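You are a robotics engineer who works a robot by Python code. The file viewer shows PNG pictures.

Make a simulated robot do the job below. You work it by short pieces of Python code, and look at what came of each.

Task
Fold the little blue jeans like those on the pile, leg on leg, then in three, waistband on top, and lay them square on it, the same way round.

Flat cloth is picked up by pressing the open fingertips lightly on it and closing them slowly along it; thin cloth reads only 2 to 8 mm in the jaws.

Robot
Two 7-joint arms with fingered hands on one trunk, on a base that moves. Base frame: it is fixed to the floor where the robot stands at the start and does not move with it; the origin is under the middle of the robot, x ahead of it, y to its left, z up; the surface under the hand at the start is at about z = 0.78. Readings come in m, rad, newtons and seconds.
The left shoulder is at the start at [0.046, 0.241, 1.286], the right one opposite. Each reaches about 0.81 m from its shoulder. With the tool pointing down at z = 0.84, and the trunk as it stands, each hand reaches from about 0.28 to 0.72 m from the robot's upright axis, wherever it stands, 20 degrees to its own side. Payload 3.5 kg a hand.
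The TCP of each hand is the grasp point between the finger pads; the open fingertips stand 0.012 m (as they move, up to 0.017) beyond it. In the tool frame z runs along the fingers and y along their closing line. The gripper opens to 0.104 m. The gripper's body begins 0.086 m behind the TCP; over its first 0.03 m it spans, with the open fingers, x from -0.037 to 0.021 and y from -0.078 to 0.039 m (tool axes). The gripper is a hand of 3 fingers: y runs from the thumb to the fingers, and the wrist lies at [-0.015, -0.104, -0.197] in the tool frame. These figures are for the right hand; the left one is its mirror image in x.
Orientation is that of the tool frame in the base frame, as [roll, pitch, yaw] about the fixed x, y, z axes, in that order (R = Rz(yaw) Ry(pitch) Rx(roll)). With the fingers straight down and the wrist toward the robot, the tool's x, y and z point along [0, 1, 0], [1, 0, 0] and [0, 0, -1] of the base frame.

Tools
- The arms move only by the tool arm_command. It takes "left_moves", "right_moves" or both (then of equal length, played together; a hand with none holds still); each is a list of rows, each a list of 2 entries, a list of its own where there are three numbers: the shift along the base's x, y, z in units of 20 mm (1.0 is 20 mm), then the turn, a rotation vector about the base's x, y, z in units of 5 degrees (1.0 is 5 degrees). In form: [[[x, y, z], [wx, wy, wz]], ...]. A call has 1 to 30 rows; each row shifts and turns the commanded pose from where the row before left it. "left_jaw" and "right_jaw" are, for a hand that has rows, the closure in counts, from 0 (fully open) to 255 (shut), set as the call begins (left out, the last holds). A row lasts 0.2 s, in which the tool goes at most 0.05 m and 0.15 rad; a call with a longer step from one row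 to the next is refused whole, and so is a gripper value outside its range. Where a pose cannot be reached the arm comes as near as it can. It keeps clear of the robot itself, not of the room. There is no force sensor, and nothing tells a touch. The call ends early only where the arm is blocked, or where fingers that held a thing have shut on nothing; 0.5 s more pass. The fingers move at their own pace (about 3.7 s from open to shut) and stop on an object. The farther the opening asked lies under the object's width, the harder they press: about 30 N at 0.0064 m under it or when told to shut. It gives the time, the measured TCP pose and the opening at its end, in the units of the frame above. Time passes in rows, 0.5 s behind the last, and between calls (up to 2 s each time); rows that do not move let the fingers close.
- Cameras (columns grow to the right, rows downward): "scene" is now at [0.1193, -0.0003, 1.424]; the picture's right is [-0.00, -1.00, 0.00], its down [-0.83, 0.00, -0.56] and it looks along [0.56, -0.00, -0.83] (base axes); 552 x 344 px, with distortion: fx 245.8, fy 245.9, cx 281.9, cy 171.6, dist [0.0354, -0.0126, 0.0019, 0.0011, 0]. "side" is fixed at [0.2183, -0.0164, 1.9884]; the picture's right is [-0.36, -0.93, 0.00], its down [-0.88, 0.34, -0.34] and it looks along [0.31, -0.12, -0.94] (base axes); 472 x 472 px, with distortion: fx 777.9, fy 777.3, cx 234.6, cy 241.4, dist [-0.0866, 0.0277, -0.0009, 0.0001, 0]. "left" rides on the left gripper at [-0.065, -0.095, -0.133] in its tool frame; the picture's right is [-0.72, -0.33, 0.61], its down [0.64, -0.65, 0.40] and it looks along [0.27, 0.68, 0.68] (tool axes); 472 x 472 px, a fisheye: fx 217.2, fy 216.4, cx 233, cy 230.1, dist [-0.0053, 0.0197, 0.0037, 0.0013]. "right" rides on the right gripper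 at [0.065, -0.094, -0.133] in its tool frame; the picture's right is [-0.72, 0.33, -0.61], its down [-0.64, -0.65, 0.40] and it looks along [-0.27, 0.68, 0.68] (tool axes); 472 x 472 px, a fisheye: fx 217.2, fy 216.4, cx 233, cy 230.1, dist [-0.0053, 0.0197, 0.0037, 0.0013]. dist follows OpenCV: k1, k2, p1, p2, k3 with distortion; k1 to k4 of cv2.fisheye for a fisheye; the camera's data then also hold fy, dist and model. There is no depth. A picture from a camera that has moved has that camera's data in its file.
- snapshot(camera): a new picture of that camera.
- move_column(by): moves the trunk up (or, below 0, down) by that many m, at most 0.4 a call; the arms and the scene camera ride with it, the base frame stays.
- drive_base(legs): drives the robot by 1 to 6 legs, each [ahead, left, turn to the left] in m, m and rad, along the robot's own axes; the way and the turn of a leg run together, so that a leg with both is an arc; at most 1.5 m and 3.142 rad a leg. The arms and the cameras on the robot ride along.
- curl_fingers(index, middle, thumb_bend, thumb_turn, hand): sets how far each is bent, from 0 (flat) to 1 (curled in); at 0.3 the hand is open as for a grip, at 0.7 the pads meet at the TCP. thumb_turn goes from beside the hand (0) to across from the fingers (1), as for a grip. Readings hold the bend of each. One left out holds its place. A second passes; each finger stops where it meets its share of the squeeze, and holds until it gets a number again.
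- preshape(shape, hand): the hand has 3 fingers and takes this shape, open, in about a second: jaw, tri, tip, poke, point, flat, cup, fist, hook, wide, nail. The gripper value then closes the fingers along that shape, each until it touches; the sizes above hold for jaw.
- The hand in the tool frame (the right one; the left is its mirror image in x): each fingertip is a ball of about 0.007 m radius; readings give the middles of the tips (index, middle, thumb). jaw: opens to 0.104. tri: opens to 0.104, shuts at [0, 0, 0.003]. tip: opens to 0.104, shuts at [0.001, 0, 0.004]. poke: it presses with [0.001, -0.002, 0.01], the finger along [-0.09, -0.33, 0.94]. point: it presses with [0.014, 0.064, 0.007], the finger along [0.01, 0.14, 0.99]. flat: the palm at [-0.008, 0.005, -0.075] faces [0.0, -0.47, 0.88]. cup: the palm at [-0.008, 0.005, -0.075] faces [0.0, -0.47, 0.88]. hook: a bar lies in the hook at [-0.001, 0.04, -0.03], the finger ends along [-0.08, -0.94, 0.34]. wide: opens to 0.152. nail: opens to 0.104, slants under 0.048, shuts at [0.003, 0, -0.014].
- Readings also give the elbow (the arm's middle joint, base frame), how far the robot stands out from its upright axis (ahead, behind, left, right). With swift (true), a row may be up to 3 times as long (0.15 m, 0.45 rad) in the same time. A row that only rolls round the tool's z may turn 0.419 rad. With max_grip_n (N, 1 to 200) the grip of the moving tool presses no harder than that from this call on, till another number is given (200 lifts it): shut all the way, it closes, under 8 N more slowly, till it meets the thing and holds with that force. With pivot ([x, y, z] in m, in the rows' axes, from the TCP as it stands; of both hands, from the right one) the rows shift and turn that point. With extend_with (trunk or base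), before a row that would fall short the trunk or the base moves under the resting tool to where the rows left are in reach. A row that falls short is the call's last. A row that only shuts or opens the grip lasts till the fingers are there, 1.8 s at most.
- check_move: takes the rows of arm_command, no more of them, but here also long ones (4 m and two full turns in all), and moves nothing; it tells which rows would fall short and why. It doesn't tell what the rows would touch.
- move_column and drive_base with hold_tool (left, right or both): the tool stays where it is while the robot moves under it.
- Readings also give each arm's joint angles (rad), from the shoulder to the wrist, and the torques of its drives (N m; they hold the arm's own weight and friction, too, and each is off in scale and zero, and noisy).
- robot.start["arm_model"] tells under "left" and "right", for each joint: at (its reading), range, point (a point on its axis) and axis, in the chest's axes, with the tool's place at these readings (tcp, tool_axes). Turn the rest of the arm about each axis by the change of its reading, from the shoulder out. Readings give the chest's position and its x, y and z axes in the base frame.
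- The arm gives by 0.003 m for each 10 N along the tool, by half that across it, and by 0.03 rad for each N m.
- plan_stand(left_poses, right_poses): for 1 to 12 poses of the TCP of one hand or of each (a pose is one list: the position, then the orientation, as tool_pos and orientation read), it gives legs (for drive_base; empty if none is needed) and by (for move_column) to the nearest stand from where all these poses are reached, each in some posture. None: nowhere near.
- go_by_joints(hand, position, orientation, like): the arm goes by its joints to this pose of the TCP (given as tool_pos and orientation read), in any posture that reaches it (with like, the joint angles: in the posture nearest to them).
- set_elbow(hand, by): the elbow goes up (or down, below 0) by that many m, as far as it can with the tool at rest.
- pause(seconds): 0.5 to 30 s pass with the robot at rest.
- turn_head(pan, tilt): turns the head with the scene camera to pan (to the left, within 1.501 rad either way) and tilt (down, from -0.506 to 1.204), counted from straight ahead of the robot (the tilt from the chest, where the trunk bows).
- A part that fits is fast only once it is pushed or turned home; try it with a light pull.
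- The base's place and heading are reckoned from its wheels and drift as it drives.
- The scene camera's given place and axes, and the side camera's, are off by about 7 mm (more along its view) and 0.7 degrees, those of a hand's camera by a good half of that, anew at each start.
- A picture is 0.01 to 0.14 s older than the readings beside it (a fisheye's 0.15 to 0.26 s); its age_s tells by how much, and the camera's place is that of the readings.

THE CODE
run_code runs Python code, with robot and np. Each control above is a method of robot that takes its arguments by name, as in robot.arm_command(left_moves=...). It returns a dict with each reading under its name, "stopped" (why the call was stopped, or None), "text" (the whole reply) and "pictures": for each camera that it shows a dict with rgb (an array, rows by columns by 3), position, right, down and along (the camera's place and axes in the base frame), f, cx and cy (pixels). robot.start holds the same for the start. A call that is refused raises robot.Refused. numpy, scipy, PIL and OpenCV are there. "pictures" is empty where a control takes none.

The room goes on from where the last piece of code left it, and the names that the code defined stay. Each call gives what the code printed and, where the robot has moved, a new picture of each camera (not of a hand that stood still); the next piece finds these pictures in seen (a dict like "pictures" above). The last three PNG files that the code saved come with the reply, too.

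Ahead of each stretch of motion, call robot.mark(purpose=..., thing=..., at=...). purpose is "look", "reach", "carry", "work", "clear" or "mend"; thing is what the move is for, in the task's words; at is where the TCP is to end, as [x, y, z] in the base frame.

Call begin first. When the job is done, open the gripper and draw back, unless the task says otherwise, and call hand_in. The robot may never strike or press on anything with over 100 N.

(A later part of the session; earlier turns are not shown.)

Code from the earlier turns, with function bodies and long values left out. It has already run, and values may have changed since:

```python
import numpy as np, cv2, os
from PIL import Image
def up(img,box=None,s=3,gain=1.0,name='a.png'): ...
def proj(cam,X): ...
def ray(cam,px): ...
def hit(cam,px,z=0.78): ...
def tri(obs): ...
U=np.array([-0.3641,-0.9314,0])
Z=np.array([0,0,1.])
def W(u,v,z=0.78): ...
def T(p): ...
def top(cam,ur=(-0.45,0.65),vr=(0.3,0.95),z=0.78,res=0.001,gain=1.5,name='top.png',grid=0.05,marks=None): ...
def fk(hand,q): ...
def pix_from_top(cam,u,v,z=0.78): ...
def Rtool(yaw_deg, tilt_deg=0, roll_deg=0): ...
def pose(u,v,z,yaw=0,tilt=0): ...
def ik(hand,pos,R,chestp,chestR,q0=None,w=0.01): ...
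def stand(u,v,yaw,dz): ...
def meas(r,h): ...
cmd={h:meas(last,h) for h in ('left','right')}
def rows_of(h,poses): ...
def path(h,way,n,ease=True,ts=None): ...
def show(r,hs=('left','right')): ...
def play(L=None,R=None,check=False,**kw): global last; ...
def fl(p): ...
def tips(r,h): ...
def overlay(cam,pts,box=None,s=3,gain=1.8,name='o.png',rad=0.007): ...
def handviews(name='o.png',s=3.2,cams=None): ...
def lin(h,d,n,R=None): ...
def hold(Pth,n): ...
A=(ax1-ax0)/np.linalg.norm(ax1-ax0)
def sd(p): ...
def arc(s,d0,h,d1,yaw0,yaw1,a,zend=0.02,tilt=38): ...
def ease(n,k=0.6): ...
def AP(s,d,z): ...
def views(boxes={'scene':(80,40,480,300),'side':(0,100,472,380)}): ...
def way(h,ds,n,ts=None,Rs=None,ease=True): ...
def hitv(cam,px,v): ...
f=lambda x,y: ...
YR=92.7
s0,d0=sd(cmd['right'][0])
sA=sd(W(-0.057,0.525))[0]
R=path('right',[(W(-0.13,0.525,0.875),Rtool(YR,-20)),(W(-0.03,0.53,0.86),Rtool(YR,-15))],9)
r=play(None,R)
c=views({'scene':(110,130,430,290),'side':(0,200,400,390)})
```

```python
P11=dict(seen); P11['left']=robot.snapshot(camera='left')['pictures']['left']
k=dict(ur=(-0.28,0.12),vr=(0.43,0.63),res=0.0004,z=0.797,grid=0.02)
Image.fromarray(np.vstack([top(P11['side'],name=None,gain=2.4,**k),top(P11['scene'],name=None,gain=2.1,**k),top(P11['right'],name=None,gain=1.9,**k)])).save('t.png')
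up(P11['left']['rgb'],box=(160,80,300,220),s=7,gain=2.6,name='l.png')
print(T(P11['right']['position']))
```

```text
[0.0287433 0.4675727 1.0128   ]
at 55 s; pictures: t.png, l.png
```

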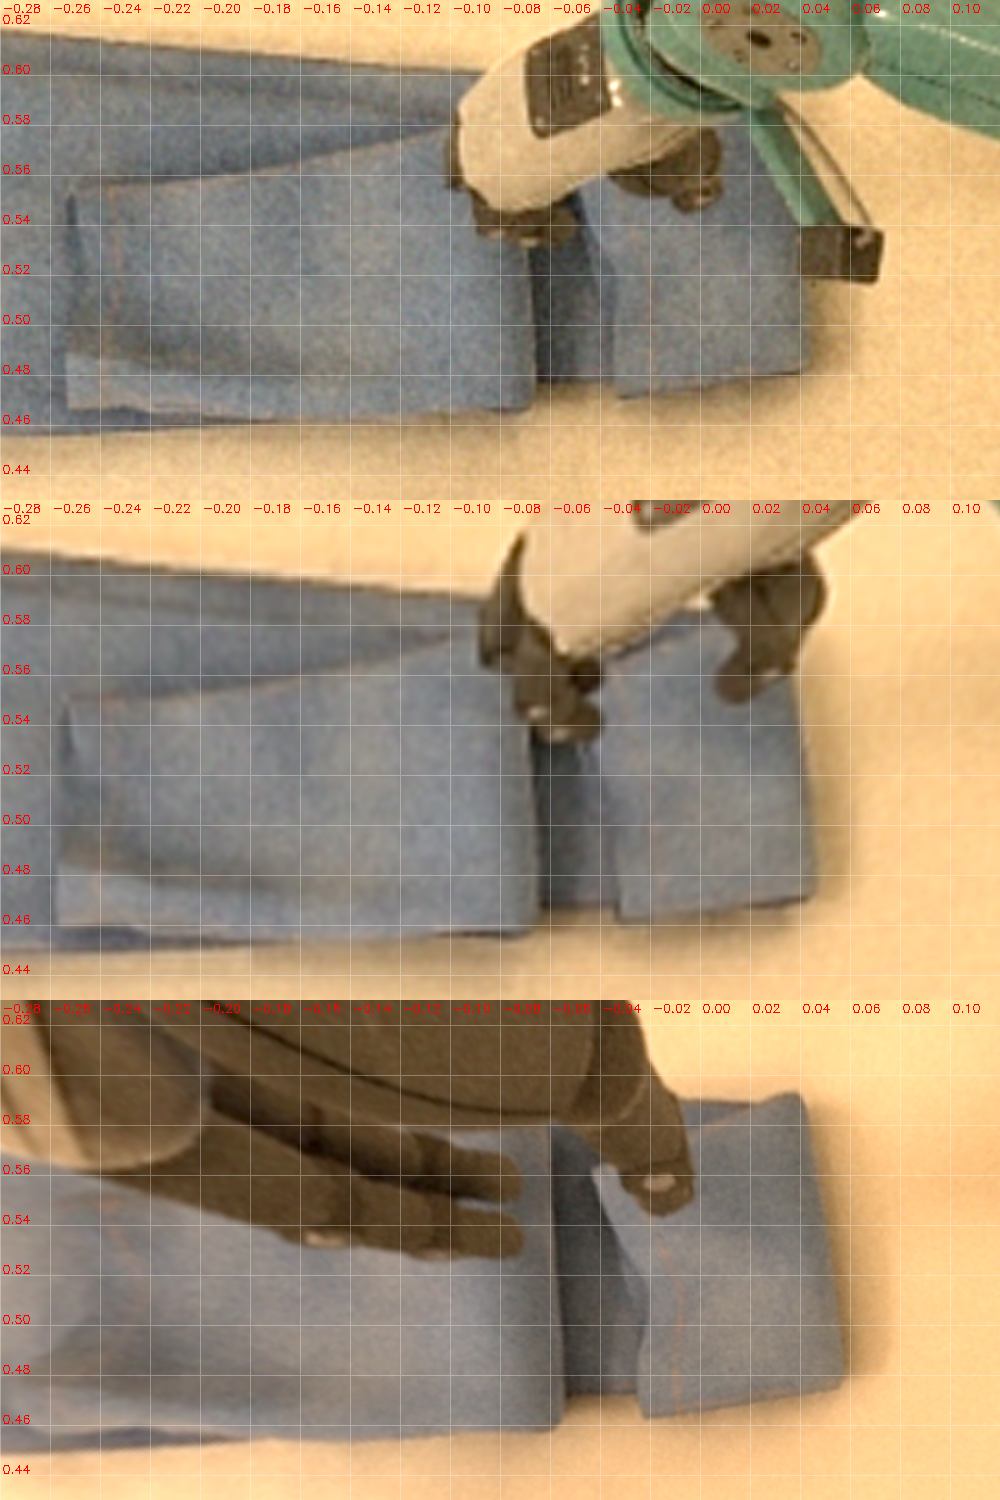

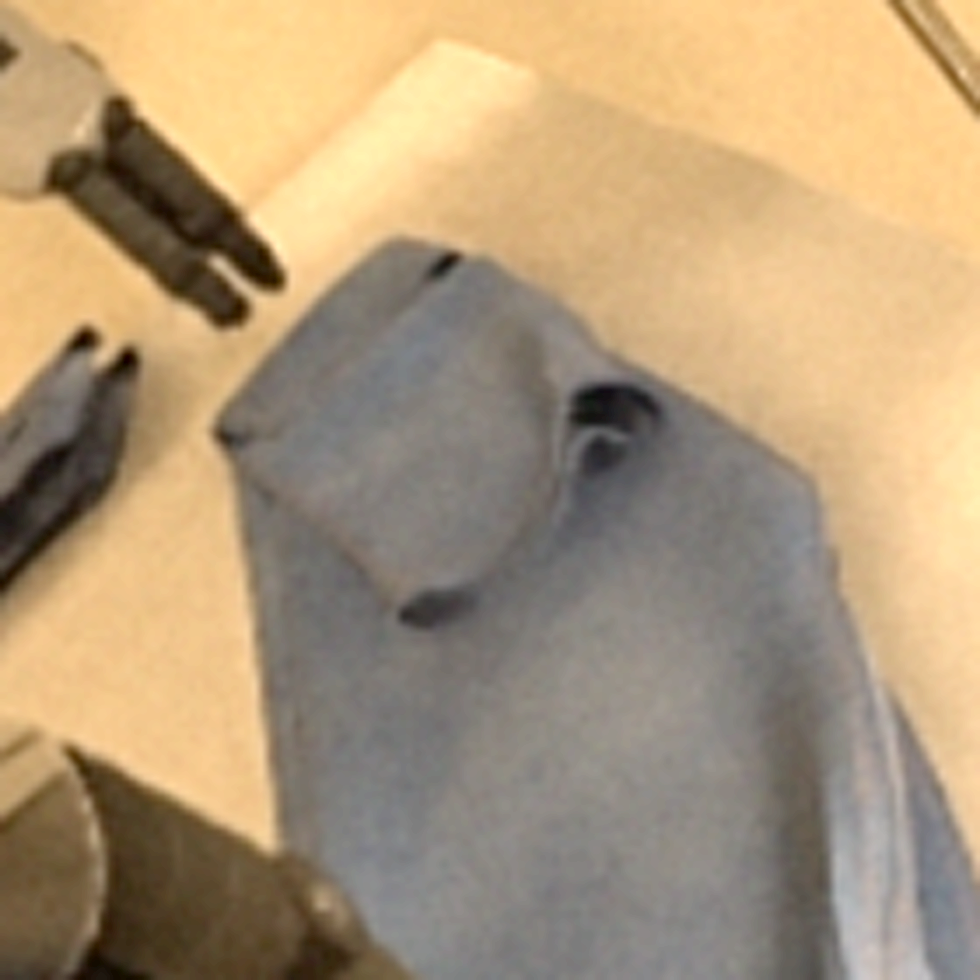

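```python
g=W(-0.0185,0.514,0.8003)
robot.mark(purpose='mend',thing='lower hem of the little blue jeans',at=fl(g))
R=path('right',[(g+0.022*Z,Rtool(YR,-5)),(g,Rtool(YR,-5))],7)
r=play(None,R,right_jaw=155)
c1=robot.snapshot(camera='right')['pictures']['right']
overlay(c1,[],box=(100,150,340,420),s=4,gain=2.1,name='o.png');
up(robot.snapshot(camera='scene')['pictures']['scene']['rgb'],box=(280,170,400,260),s=8,gain=2,name='s.png')
```

```text
t 57.0 stopped None
right uvz [-0.0195  0.5143  0.7997] err [-0.001   0.0003 -0.0006] rot [ 0.    -0.001  0.003] w 0.0397 elbow [0.29 0.39 1.08]
   tips [[-0.047, 0.5071, 0.7926], [-0.046, 0.5234, 0.7938], [0.0089, 0.5155, 0.7989]] tipz [0.0046, 0.0036, 0.0033]
   tq [9.91, 2.54, 5.0, 3.03, 0.25, 0.32, 0.11] q [0.955, 0.834, -1.405, 1.876, 1.346, -0.899, -0.695] bend [0.54, 0.54, 0.55, 1.0]
at 57 s; pictures: scene, right, side, o.png, s.png
```

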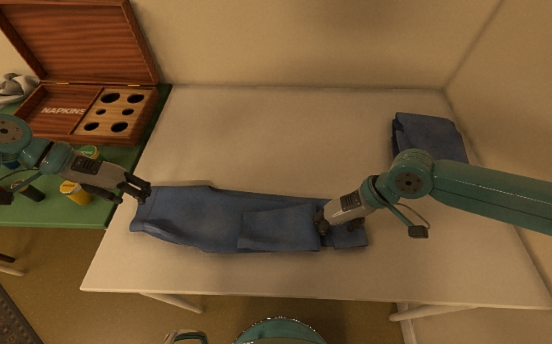

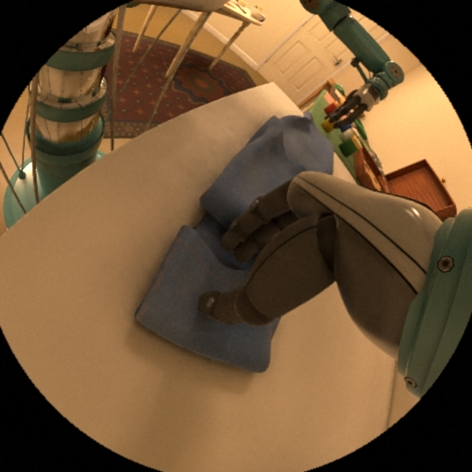

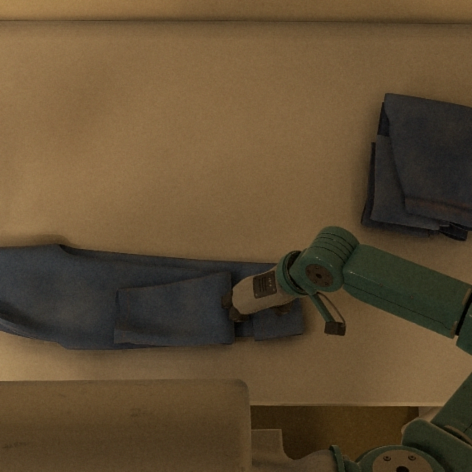

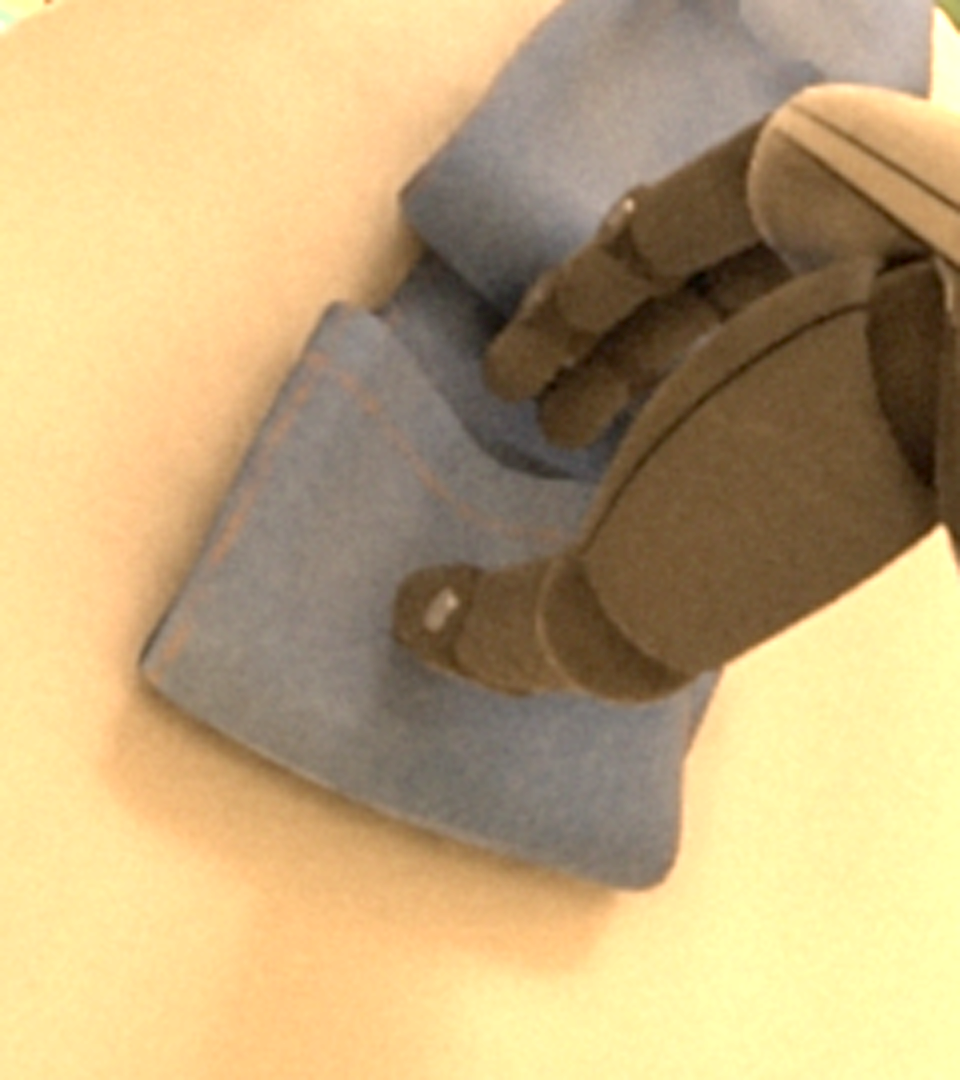

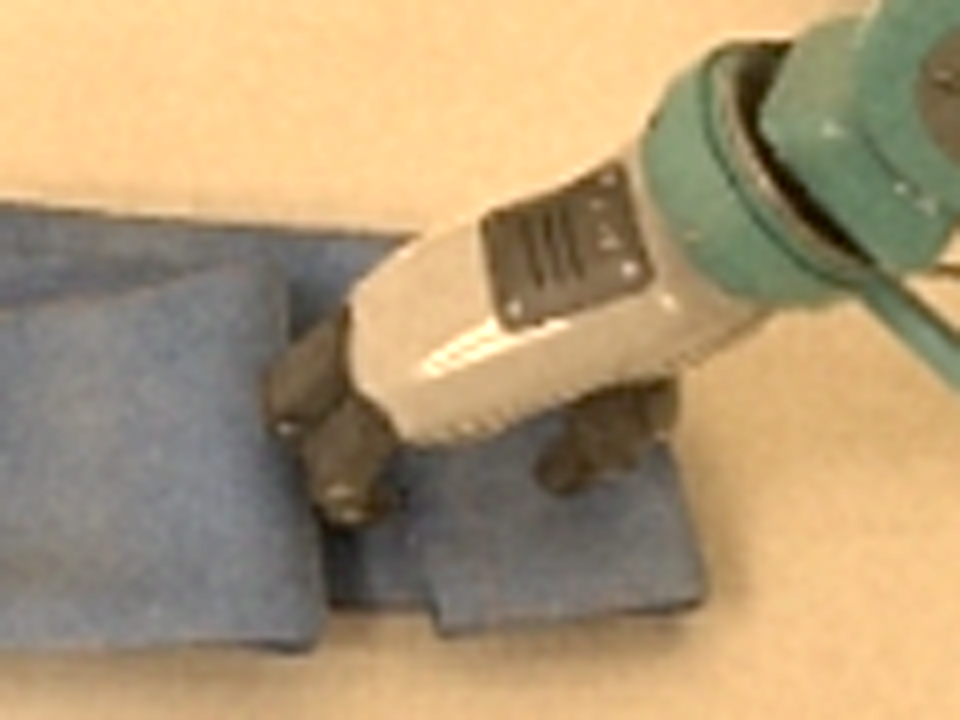

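```python
R=hold(lin('right',0.018*A-0.0022*Z,7),2)
r=play(None,R,right_jaw=255,max_grip_n=25)
c1=robot.snapshot(camera='right')['pictures']['right']
s1,d1=sd(cmd['right'][0]); print(s1,d1)
robot.mark(purpose='mend',thing='lower hem of the little blue jeans',at=fl(W(-0.205,0.505,0.82)))
R=path('right',[(AP(s1-0.006,d1,0.822),Rtool(YR,-8)),(AP(s1-0.04,d1,0.85),Rtool(YR,-12))],6)
r=play(None,R)
c2=robot.snapshot(camera='right')['pictures']['right']
Image.fromarray(np.hstack([overlay(c,[],box=(100,150,340,420),s=3,gain=2.1,name=None) for c in (c1,c2)])).save('o.png')
up(robot.snapshot(camera='scene')['pictures']['scene']['rgb'],box=(230,150,400,270),s=6,gain=2,name='s.png')
```

```text
t 59.3 stopped None
right uvz [-0.0015  0.5152  0.7979] err [-0.001   0.0003 -0.0002] rot [ 0.    -0.003  0.001] w 0.0 elbow [0.3  0.38 1.08]
   tips [[-0.0028, 0.5085, 0.7935], [-0.0007, 0.5273, 0.7944], [0.0021, 0.5171, 0.7957]] tipz [0.0042, 0.0036, 0.0025]
   tq [9.98, 2.82, 4.98, 2.66, 0.3, 0.24, 0.03] q [0.946, 0.876, -1.396, 1.871, 1.384, -0.89, -0.756] bend [0.71, 0.72, 0.7, 1.0]
0.4762724691161637 -0.14199930680136166
t 61.2 stopped None
right uvz [-0.0408  0.5133  0.8497] err [-0.0003  0.0003 -0.0003] rot [-0.002 -0.005  0.001] w 0.0 elbow [0.27 0.42 1.1 ]
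   tips [[-0.0422, 0.5061, 0.845], [-0.0431, 0.5258, 0.8463], [-0.0366, 0.5145, 0.848]] tipz [0.0042, 0.0029, 0.0026]
   tq [10.56, 1.64, 5.52, 3.05, 0.2, 0.36, 0.08] q [1.094, 0.749, -1.422, 1.988, 1.253, -1.11, -0.424] bend [0.69, 0.71, 0.7, 1.0]
at 62 s; pictures: scene, right, side, o.png, s.png
```

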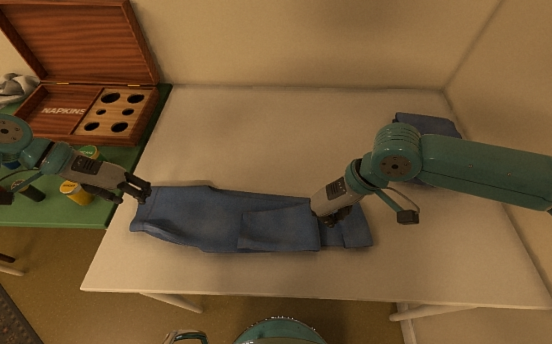

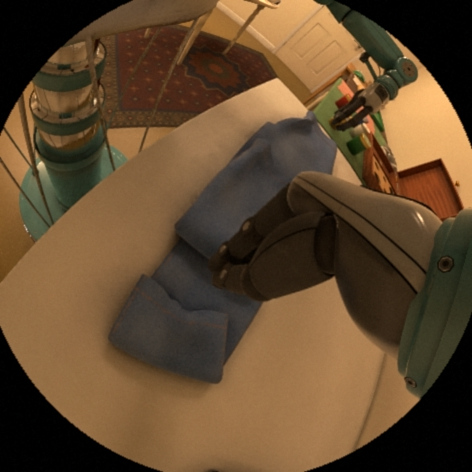

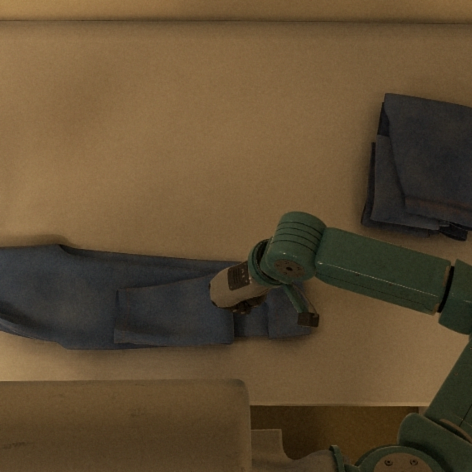

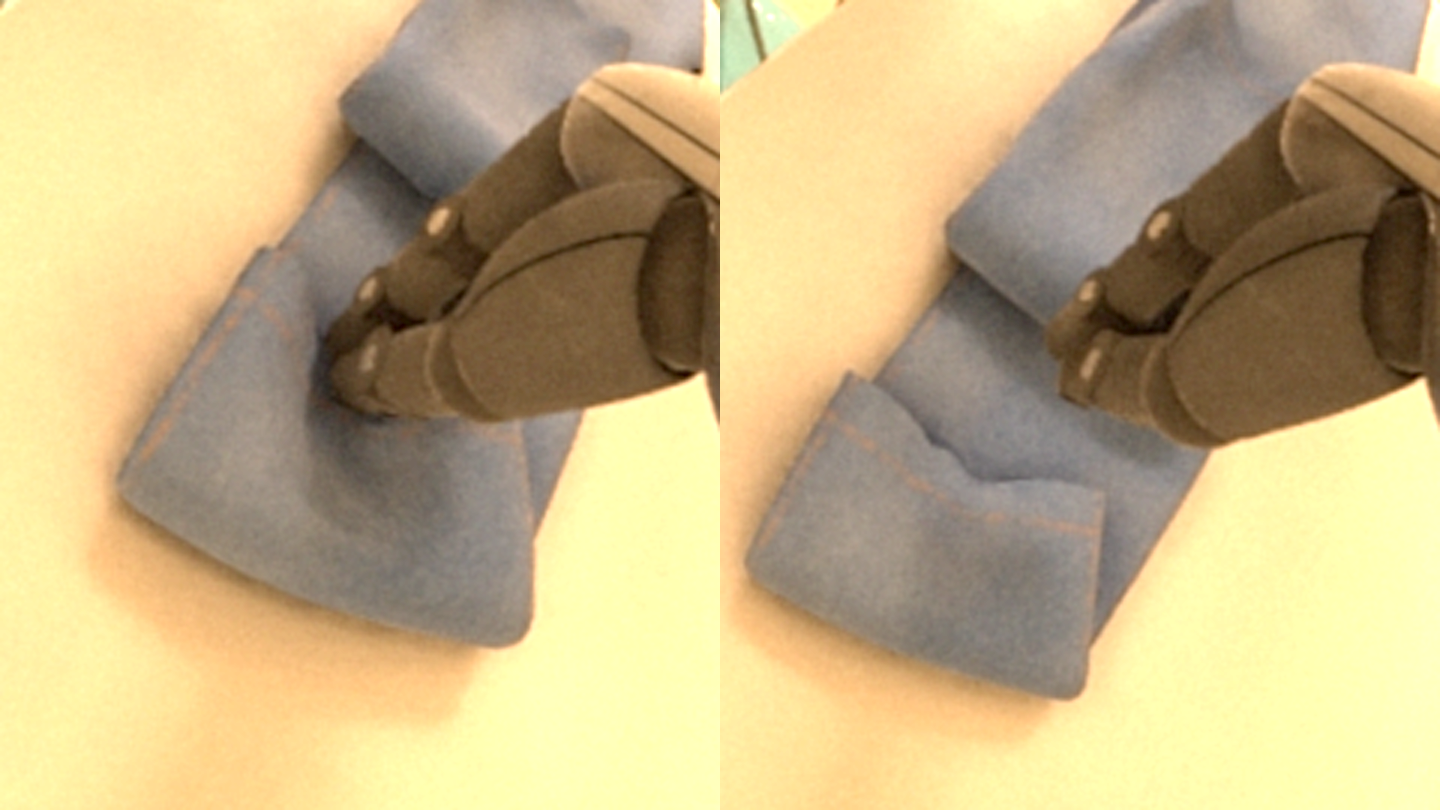

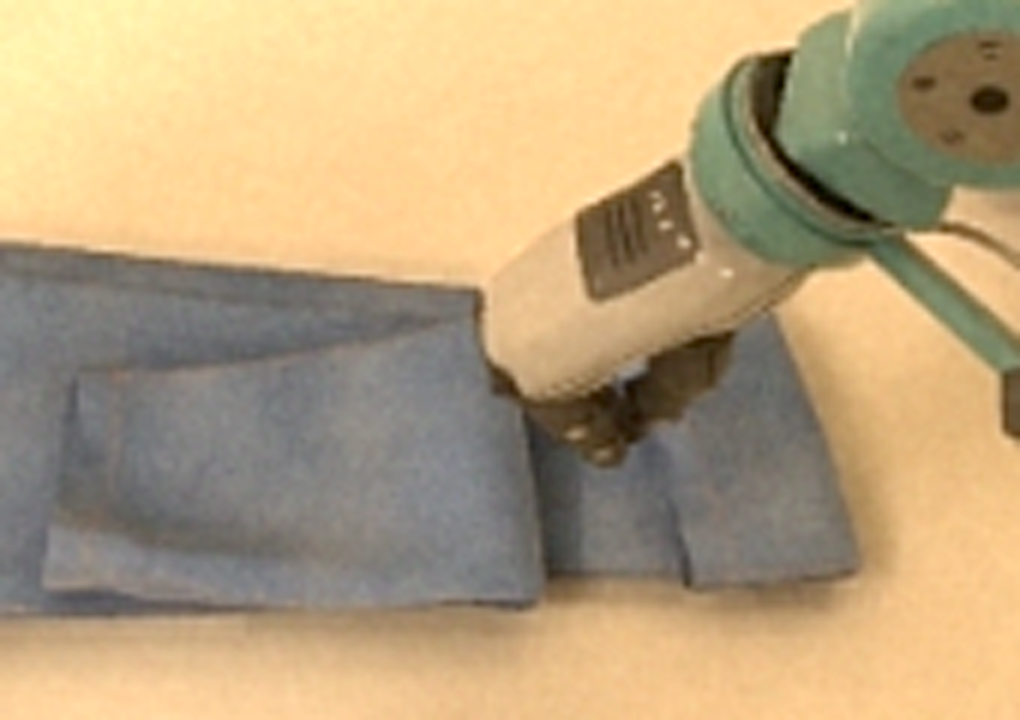

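```python
P12=dict(seen)
k=dict(ur=(-0.12,0.12),vr=(0.43,0.63),res=0.0004,z=0.793,grid=0.02)
Image.fromarray(np.hstack([top(P12['side'],name=None,gain=2.4,**k),top(P12['right'],name=None,gain=1.9,**k)])).save('t.png')
```

```text
at 62 s; pictures: t.png
```

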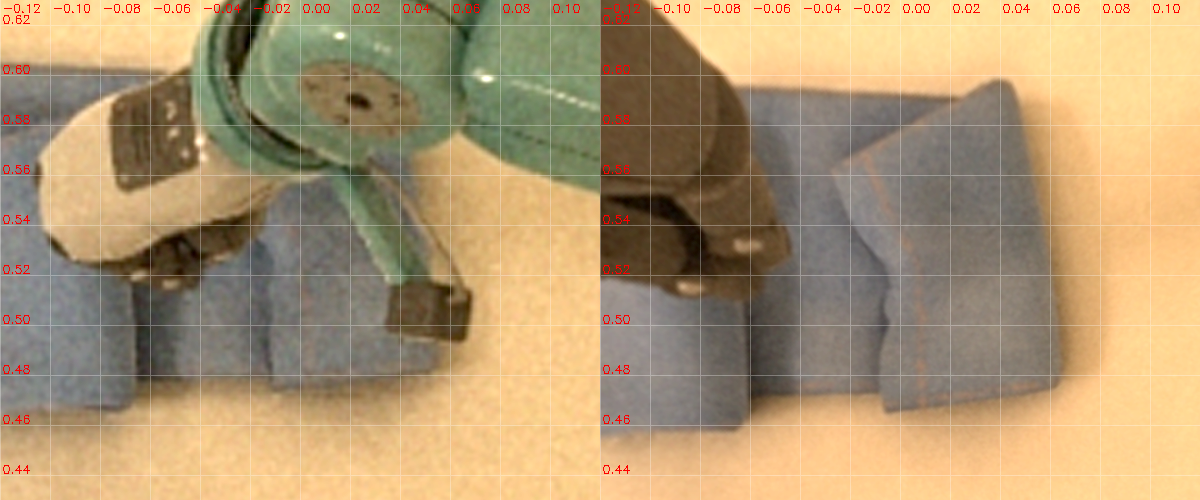

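```python
g=W(0.006,0.518,0.7935)
robot.mark(purpose='mend',thing='lower hem of the little blue jeans',at=fl(g))
R=path('right',[(g+0.035*Z-0.008*U,Rtool(YR+3,0)),(g,Rtool(YR+3,2))],11)
r=play(None,R,right_jaw=147)
c1=robot.snapshot(camera='right')['pictures']['right']
overlay(c1,[],box=(100,150,340,420),s=3.5,gain=2.1,name='o.png');
```

```text
t 64.3 stopped None
right uvz [0.0048 0.5184 0.7961] err [-0.0012  0.0004  0.0026] rot [ 0.001 -0.007  0.001] w 0.0453 elbow [0.31 0.37 1.08]
   tips [[-0.0229, 0.5091, 0.7934], [-0.0255, 0.5269, 0.7932], [0.035, 0.5218, 0.7921]] tipz [0.0035, 0.0037, 0.0032]
   tq [8.0, 4.7, 3.26, 1.04, 0.0, 0.0, -0.1] q [0.895, 0.906, -1.344, 1.791, 1.609, -0.85, -1.045] bend [0.54, 0.53, 0.52, 1.0]
at 64 s; pictures: scene, right, side, o.png
```

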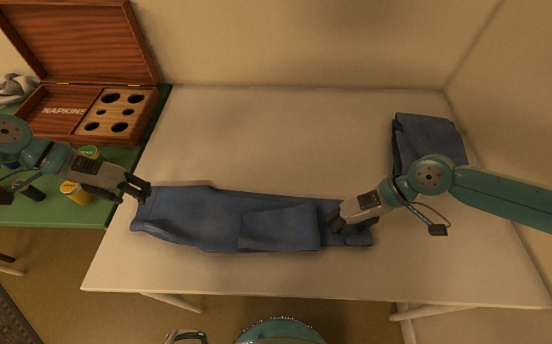

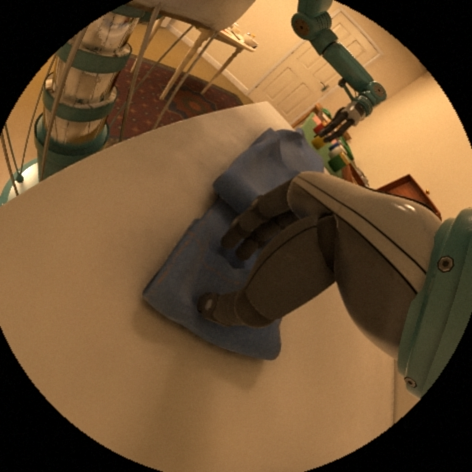

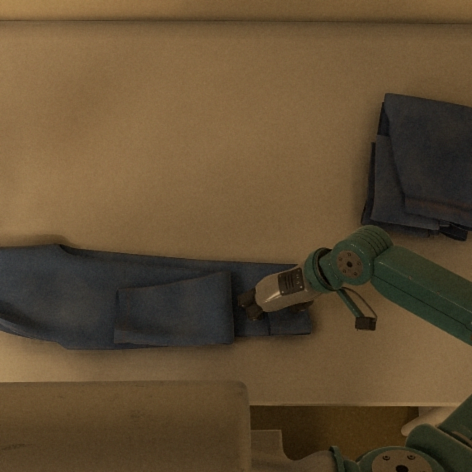

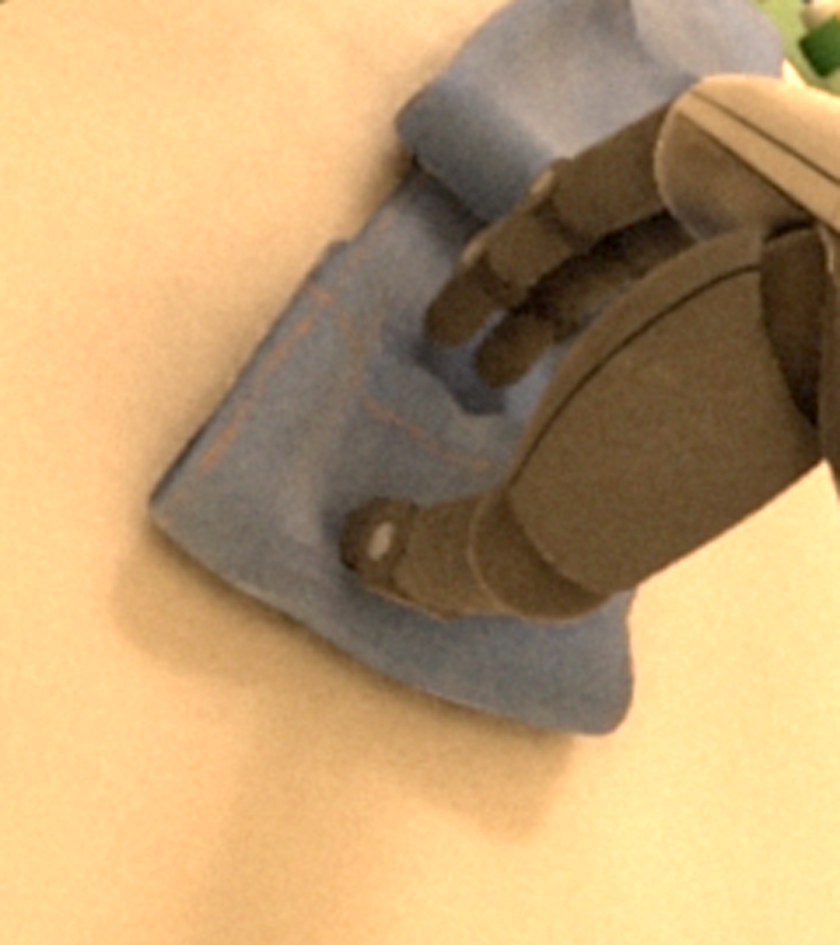

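```python
hd=cmd['right'][1][:,1].copy(); hd[2]=0; hd/=np.linalg.norm(hd)
R=hold(lin('right',-0.022*hd-0.0003*Z,8,R=Rtool(YR+3,4)),2)
r=play(None,R,right_jaw=255,max_grip_n=25)
c1=robot.snapshot(camera='right')['pictures']['right']
s1,d1=sd(cmd['right'][0]); print(s1,d1)
R=path('right',[(AP(s1-0.005,d1,0.815),Rtool(YR+3,0)),(AP(s1-0.035,d1,0.838),Rtool(YR+2,-8))],6)
r=play(None,R)
c2=robot.snapshot(camera='right')['pictures']['right']
Image.fromarray(np.hstack([overlay(c,[],box=(100,150,340,420),s=3,gain=2.1,name=None) for c in (c1,c2)])).save('o.png')
up(robot.snapshot(camera='scene')['pictures']['scene']['rgb'],box=(230,150,400,270),s=6,gain=2,name='s.png')
```

```text
t 66.8 stopped None
right uvz [0.0251 0.5203 0.7968] err [-0.0028  0.      0.0036] rot [ 0.003 -0.005  0.001] w 0.0 elbow [0.32 0.36 1.09]
   tips [[0.0182, 0.5148, 0.7924], [0.0192, 0.5299, 0.7925], [0.0339, 0.5215, 0.7931]] tipz [0.0049, 0.0046, 0.0031]
   tq [6.88, 5.74, 3.47, 0.08, -0.4, 0.14, -0.13] q [0.862, 0.955, -1.304, 1.759, 1.719, -0.857, -1.183] bend [0.69, 0.7, 0.7, 1.0]
0.5049066074683835 -0.13803141667759092
t 68.8 stopped None
right uvz [-0.0088  0.5192  0.8376] err [-0.0018  0.0007 -0.0004] rot [ 0.002 -0.003 -0.004] w 0.0 elbow [0.3  0.39 1.1 ]
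   tips [[-0.0123, 0.5132, 0.8334], [-0.0139, 0.5254, 0.8316], [0.0007, 0.5181, 0.8351]] tipz [0.0036, 0.0053, 0.0038]
   tq [10.9, 2.52, 5.31, 2.99, 0.27, 0.25, 0.07] q [1.051, 0.864, -1.401, 1.951, 1.374, -1.009, -0.649] bend [0.7, 0.7, 0.7, 1.0]
at 69 s; pictures: scene, right, side, o.png, s.png
```

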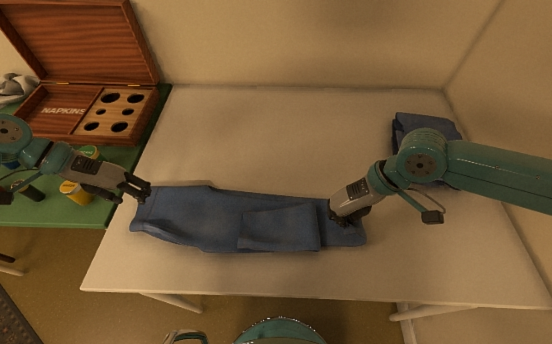

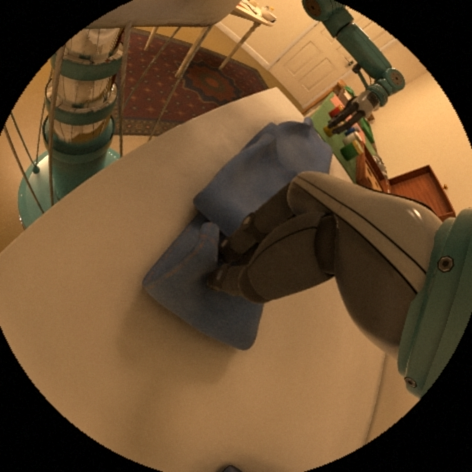

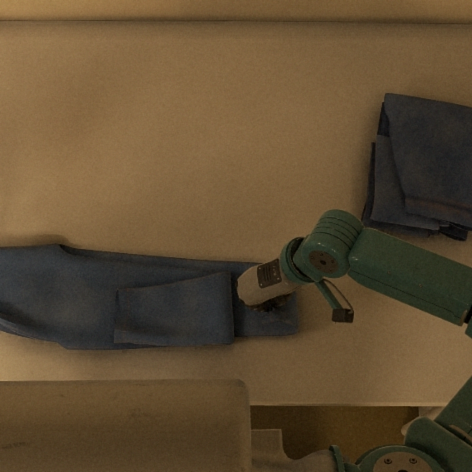

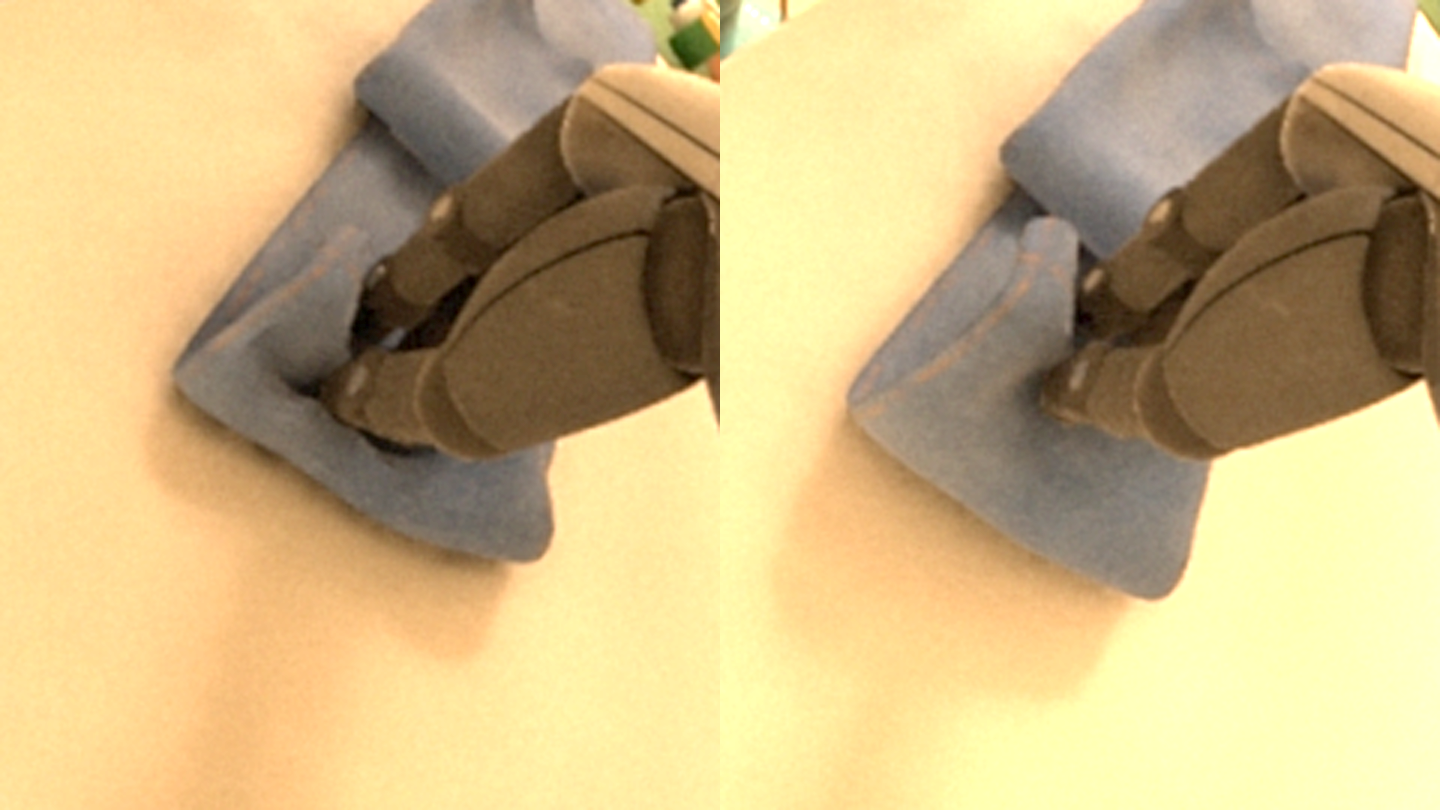

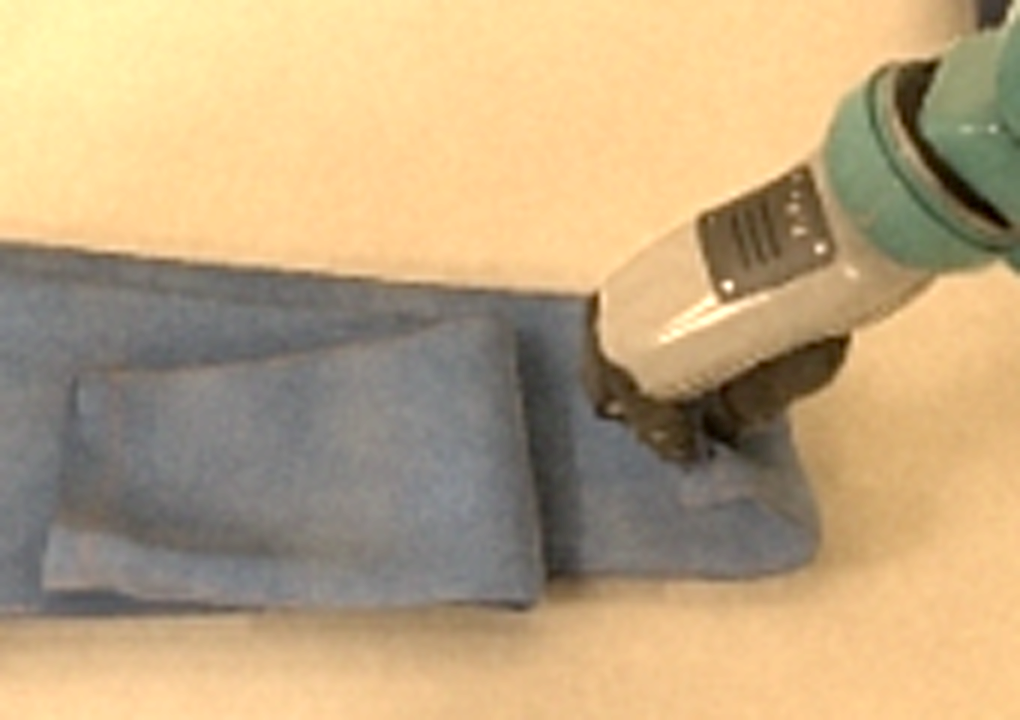

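```python
sE=sd(W(-0.200,0.51))[0]
robot.mark(purpose='work',thing='lower hem of the little blue jeans',at=fl(AP(sE,d1,0.82)))
R=path('right',[(AP(sA-0.02,d1,0.866),Rtool(YR+1,-14)),(AP(sA-0.09,d1,0.858),Rtool(YR,-18)),(AP(sE,d1,0.824),Rtool(YR,-20))],13)
r=play(None,R)
c1=robot.snapshot(camera='right')['pictures']['right']
overlay(c1,[],box=(30,150,330,470),s=3.2,gain=2.0,name='o.png');
c=views({'scene':(170,130,400,290)})
up(robot.snapshot(camera='left')['pictures']['left']['rgb'],box=(160,80,300,220),s=7,gain=2.6,name='l.png')
```

```text
t 71.9 stopped None
right uvz [-0.2016  0.5096  0.8239] err [-0.0016  0.0003 -0.0001] rot [-0.003 -0.002 -0.002] w 0.0 elbow [0.1  0.47 1.07]
   tips [[-0.2043, 0.5037, 0.819], [-0.2037, 0.516, 0.8181], [-0.1917, 0.5081, 0.8234]] tipz [0.0036, 0.0048, 0.0038]
   tq [12.34, -2.17, 5.65, 2.89, 0.1, 0.17, 0.09] q [1.14, 0.143, -1.538, 1.59, 1.082, -1.246, -0.161] bend [0.7, 0.7, 0.7, 1.0]
at 72 s; pictures: scene, right, side, o.png, scene.png, l.png
```

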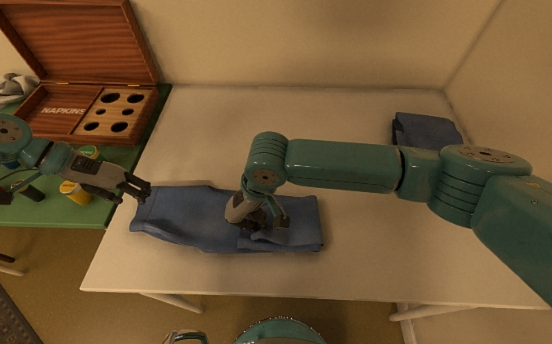

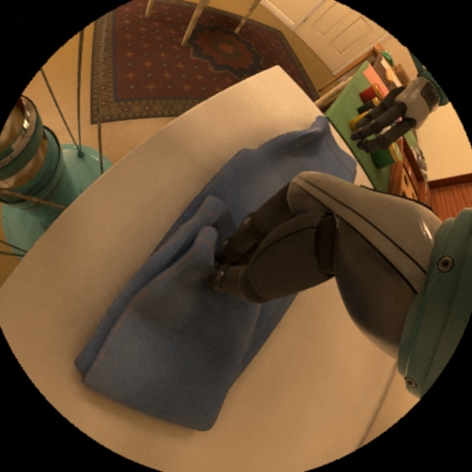

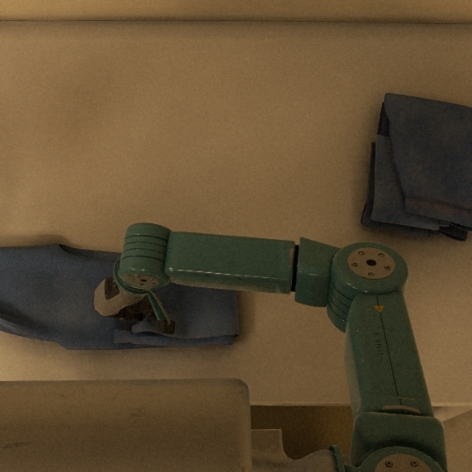

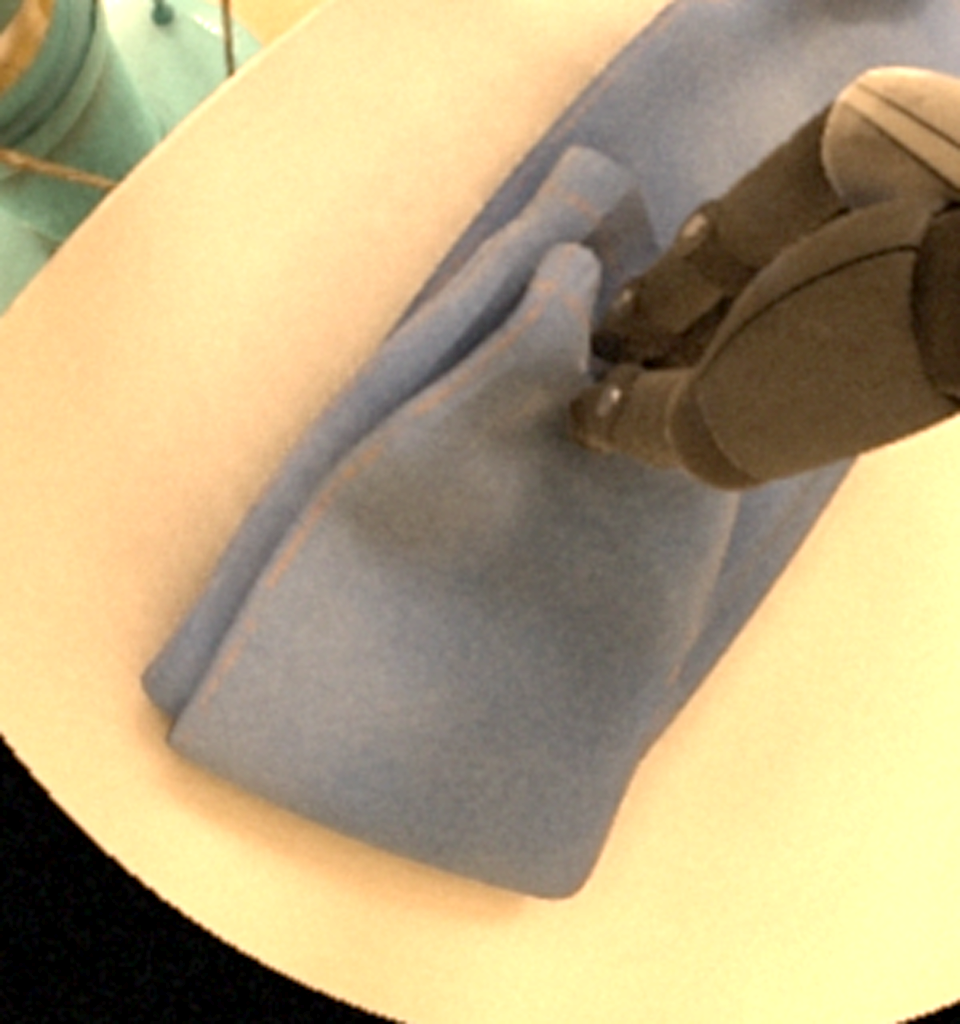

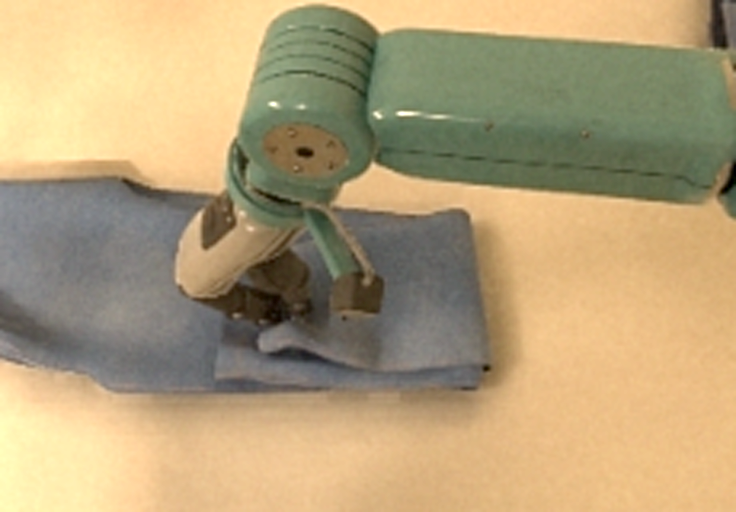

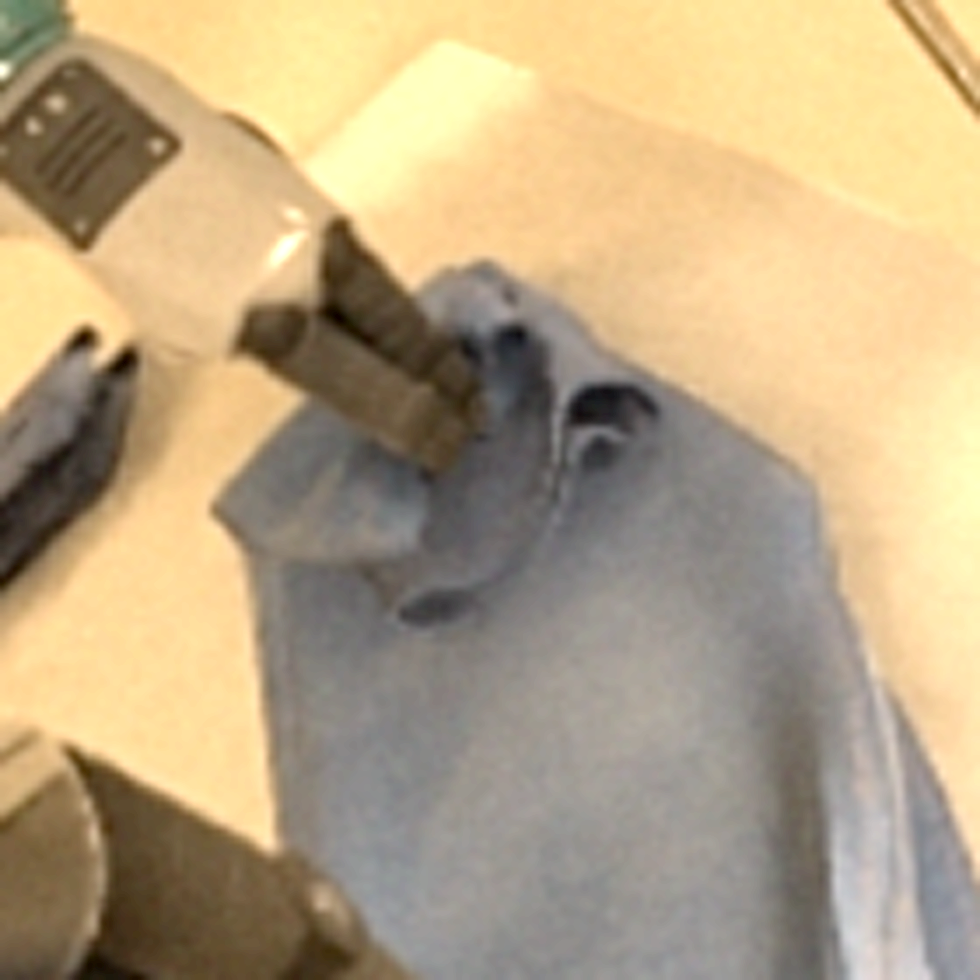

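```python
R=path('right',[(AP(sE-0.006,d1-0.002,0.815),Rtool(YR,-20))],2)
r=play(None,R)
robot.mark(purpose='clear',thing='hems of the little blue jeans',at=fl(W(0.085,0.51,0.875)))
R=way('right',[0.005*Z-0.006*A,0.012*Z-0.03*A,0.058*Z-0.03*A],10,ts=[0,0.45,0.72,1],ease=False)
r=play(None,R,right_jaw=110)
R=path('right',[(W(-0.17,0.51,0.895),Rtool(YR,-12)),(W(-0.06,0.51,0.89),Rtool(YR,0))],7)
r=play(None,R)
r=robot.set_elbow(hand='right',by=-0.12); last=r; show(r,['right']); print(r['stands out'])
c=views({'scene':(110,130,430,290),'side':(0,200,400,390)})
```

```text
t 72.9 stopped None
right uvz [-0.2071  0.5072  0.8149] err [-0.0012  0.0002 -0.0001] rot [-0.002 -0.004 -0.003] w 0.0 elbow [0.1  0.47 1.06]
   tips [[-0.2098, 0.5013, 0.81], [-0.2092, 0.5136, 0.8091], [-0.1973, 0.5058, 0.8144]] tipz [0.0036, 0.0048, 0.0038]
   tq [11.97, -2.97, 5.44, 3.24, 0.14, 0.26, 0.07] q [1.124, 0.124, -1.546, 1.562, 1.066, -1.23, -0.161] bend [0.7, 0.7, 0.7, 1.0]
t 76.1 stopped None
right uvz [-0.237   0.5054  0.8735] err [-0.0011 -0.0002  0.0005] rot [-0.002 -0.002 -0.003] w 0.0598 elbow [0.07 0.48 1.09]
   tips [[-0.2703, 0.4976, 0.8565], [-0.2715, 0.5152, 0.8569], [-0.2007, 0.5068, 0.8835]] tipz [0.0044, 0.0039, 0.0031]
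   tq [12.85, -3.33, 5.66, 2.2, 0.19, 0.23, 0.0] q [1.206, 0.04, -1.477, 1.581, 1.124, -1.347, -0.098] bend [0.47, 0.47, 0.47, 1.0]
t 78.1 stopped None
right uvz [-0.0611  0.5102  0.8901] err [-0.0011  0.0001  0.0001] rot [ 0.002 -0.005 -0.003] w 0.0598 elbow [0.29 0.4  1.1 ]
   tips [[-0.0982, 0.5022, 0.8855], [-0.0993, 0.5198, 0.886], [-0.0236, 0.5116, 0.8872]] tipz [0.0044, 0.0039, 0.0031]
   tq [10.07, 2.62, 5.55, 2.85, 0.43, 0.47, 0.01] q [1.03, 0.822, -1.278, 2.058, 1.395, -1.018, -0.517] bend [0.47, 0.47, 0.47, 1.0]
t 79.5 stopped None
right uvz [-0.0612  0.51    0.8902] err [-0.0012  0.      0.0002] rot [ 0.002 -0.003 -0.003] w 0.0598 elbow [0.22 0.34 0.98]
   tips [[-0.0983, 0.5021, 0.8857], [-0.0993, 0.5197, 0.8862], [-0.0237, 0.5115, 0.8872]] tipz [0.0044, 0.0039, 0.0031]
   tq [9.08, 1.43, 3.09, 3.73, 0.38, 0.26, 0.04] q [0.497, 0.494, -0.569, 2.056, 1.14, -1.557, -0.693] bend [0.47, 0.47, 0.47, 1.0]
[0.47, 0.24, 0.54, 0.44]
at 80 s; pictures: scene, right, side, scene.png, side.png
```

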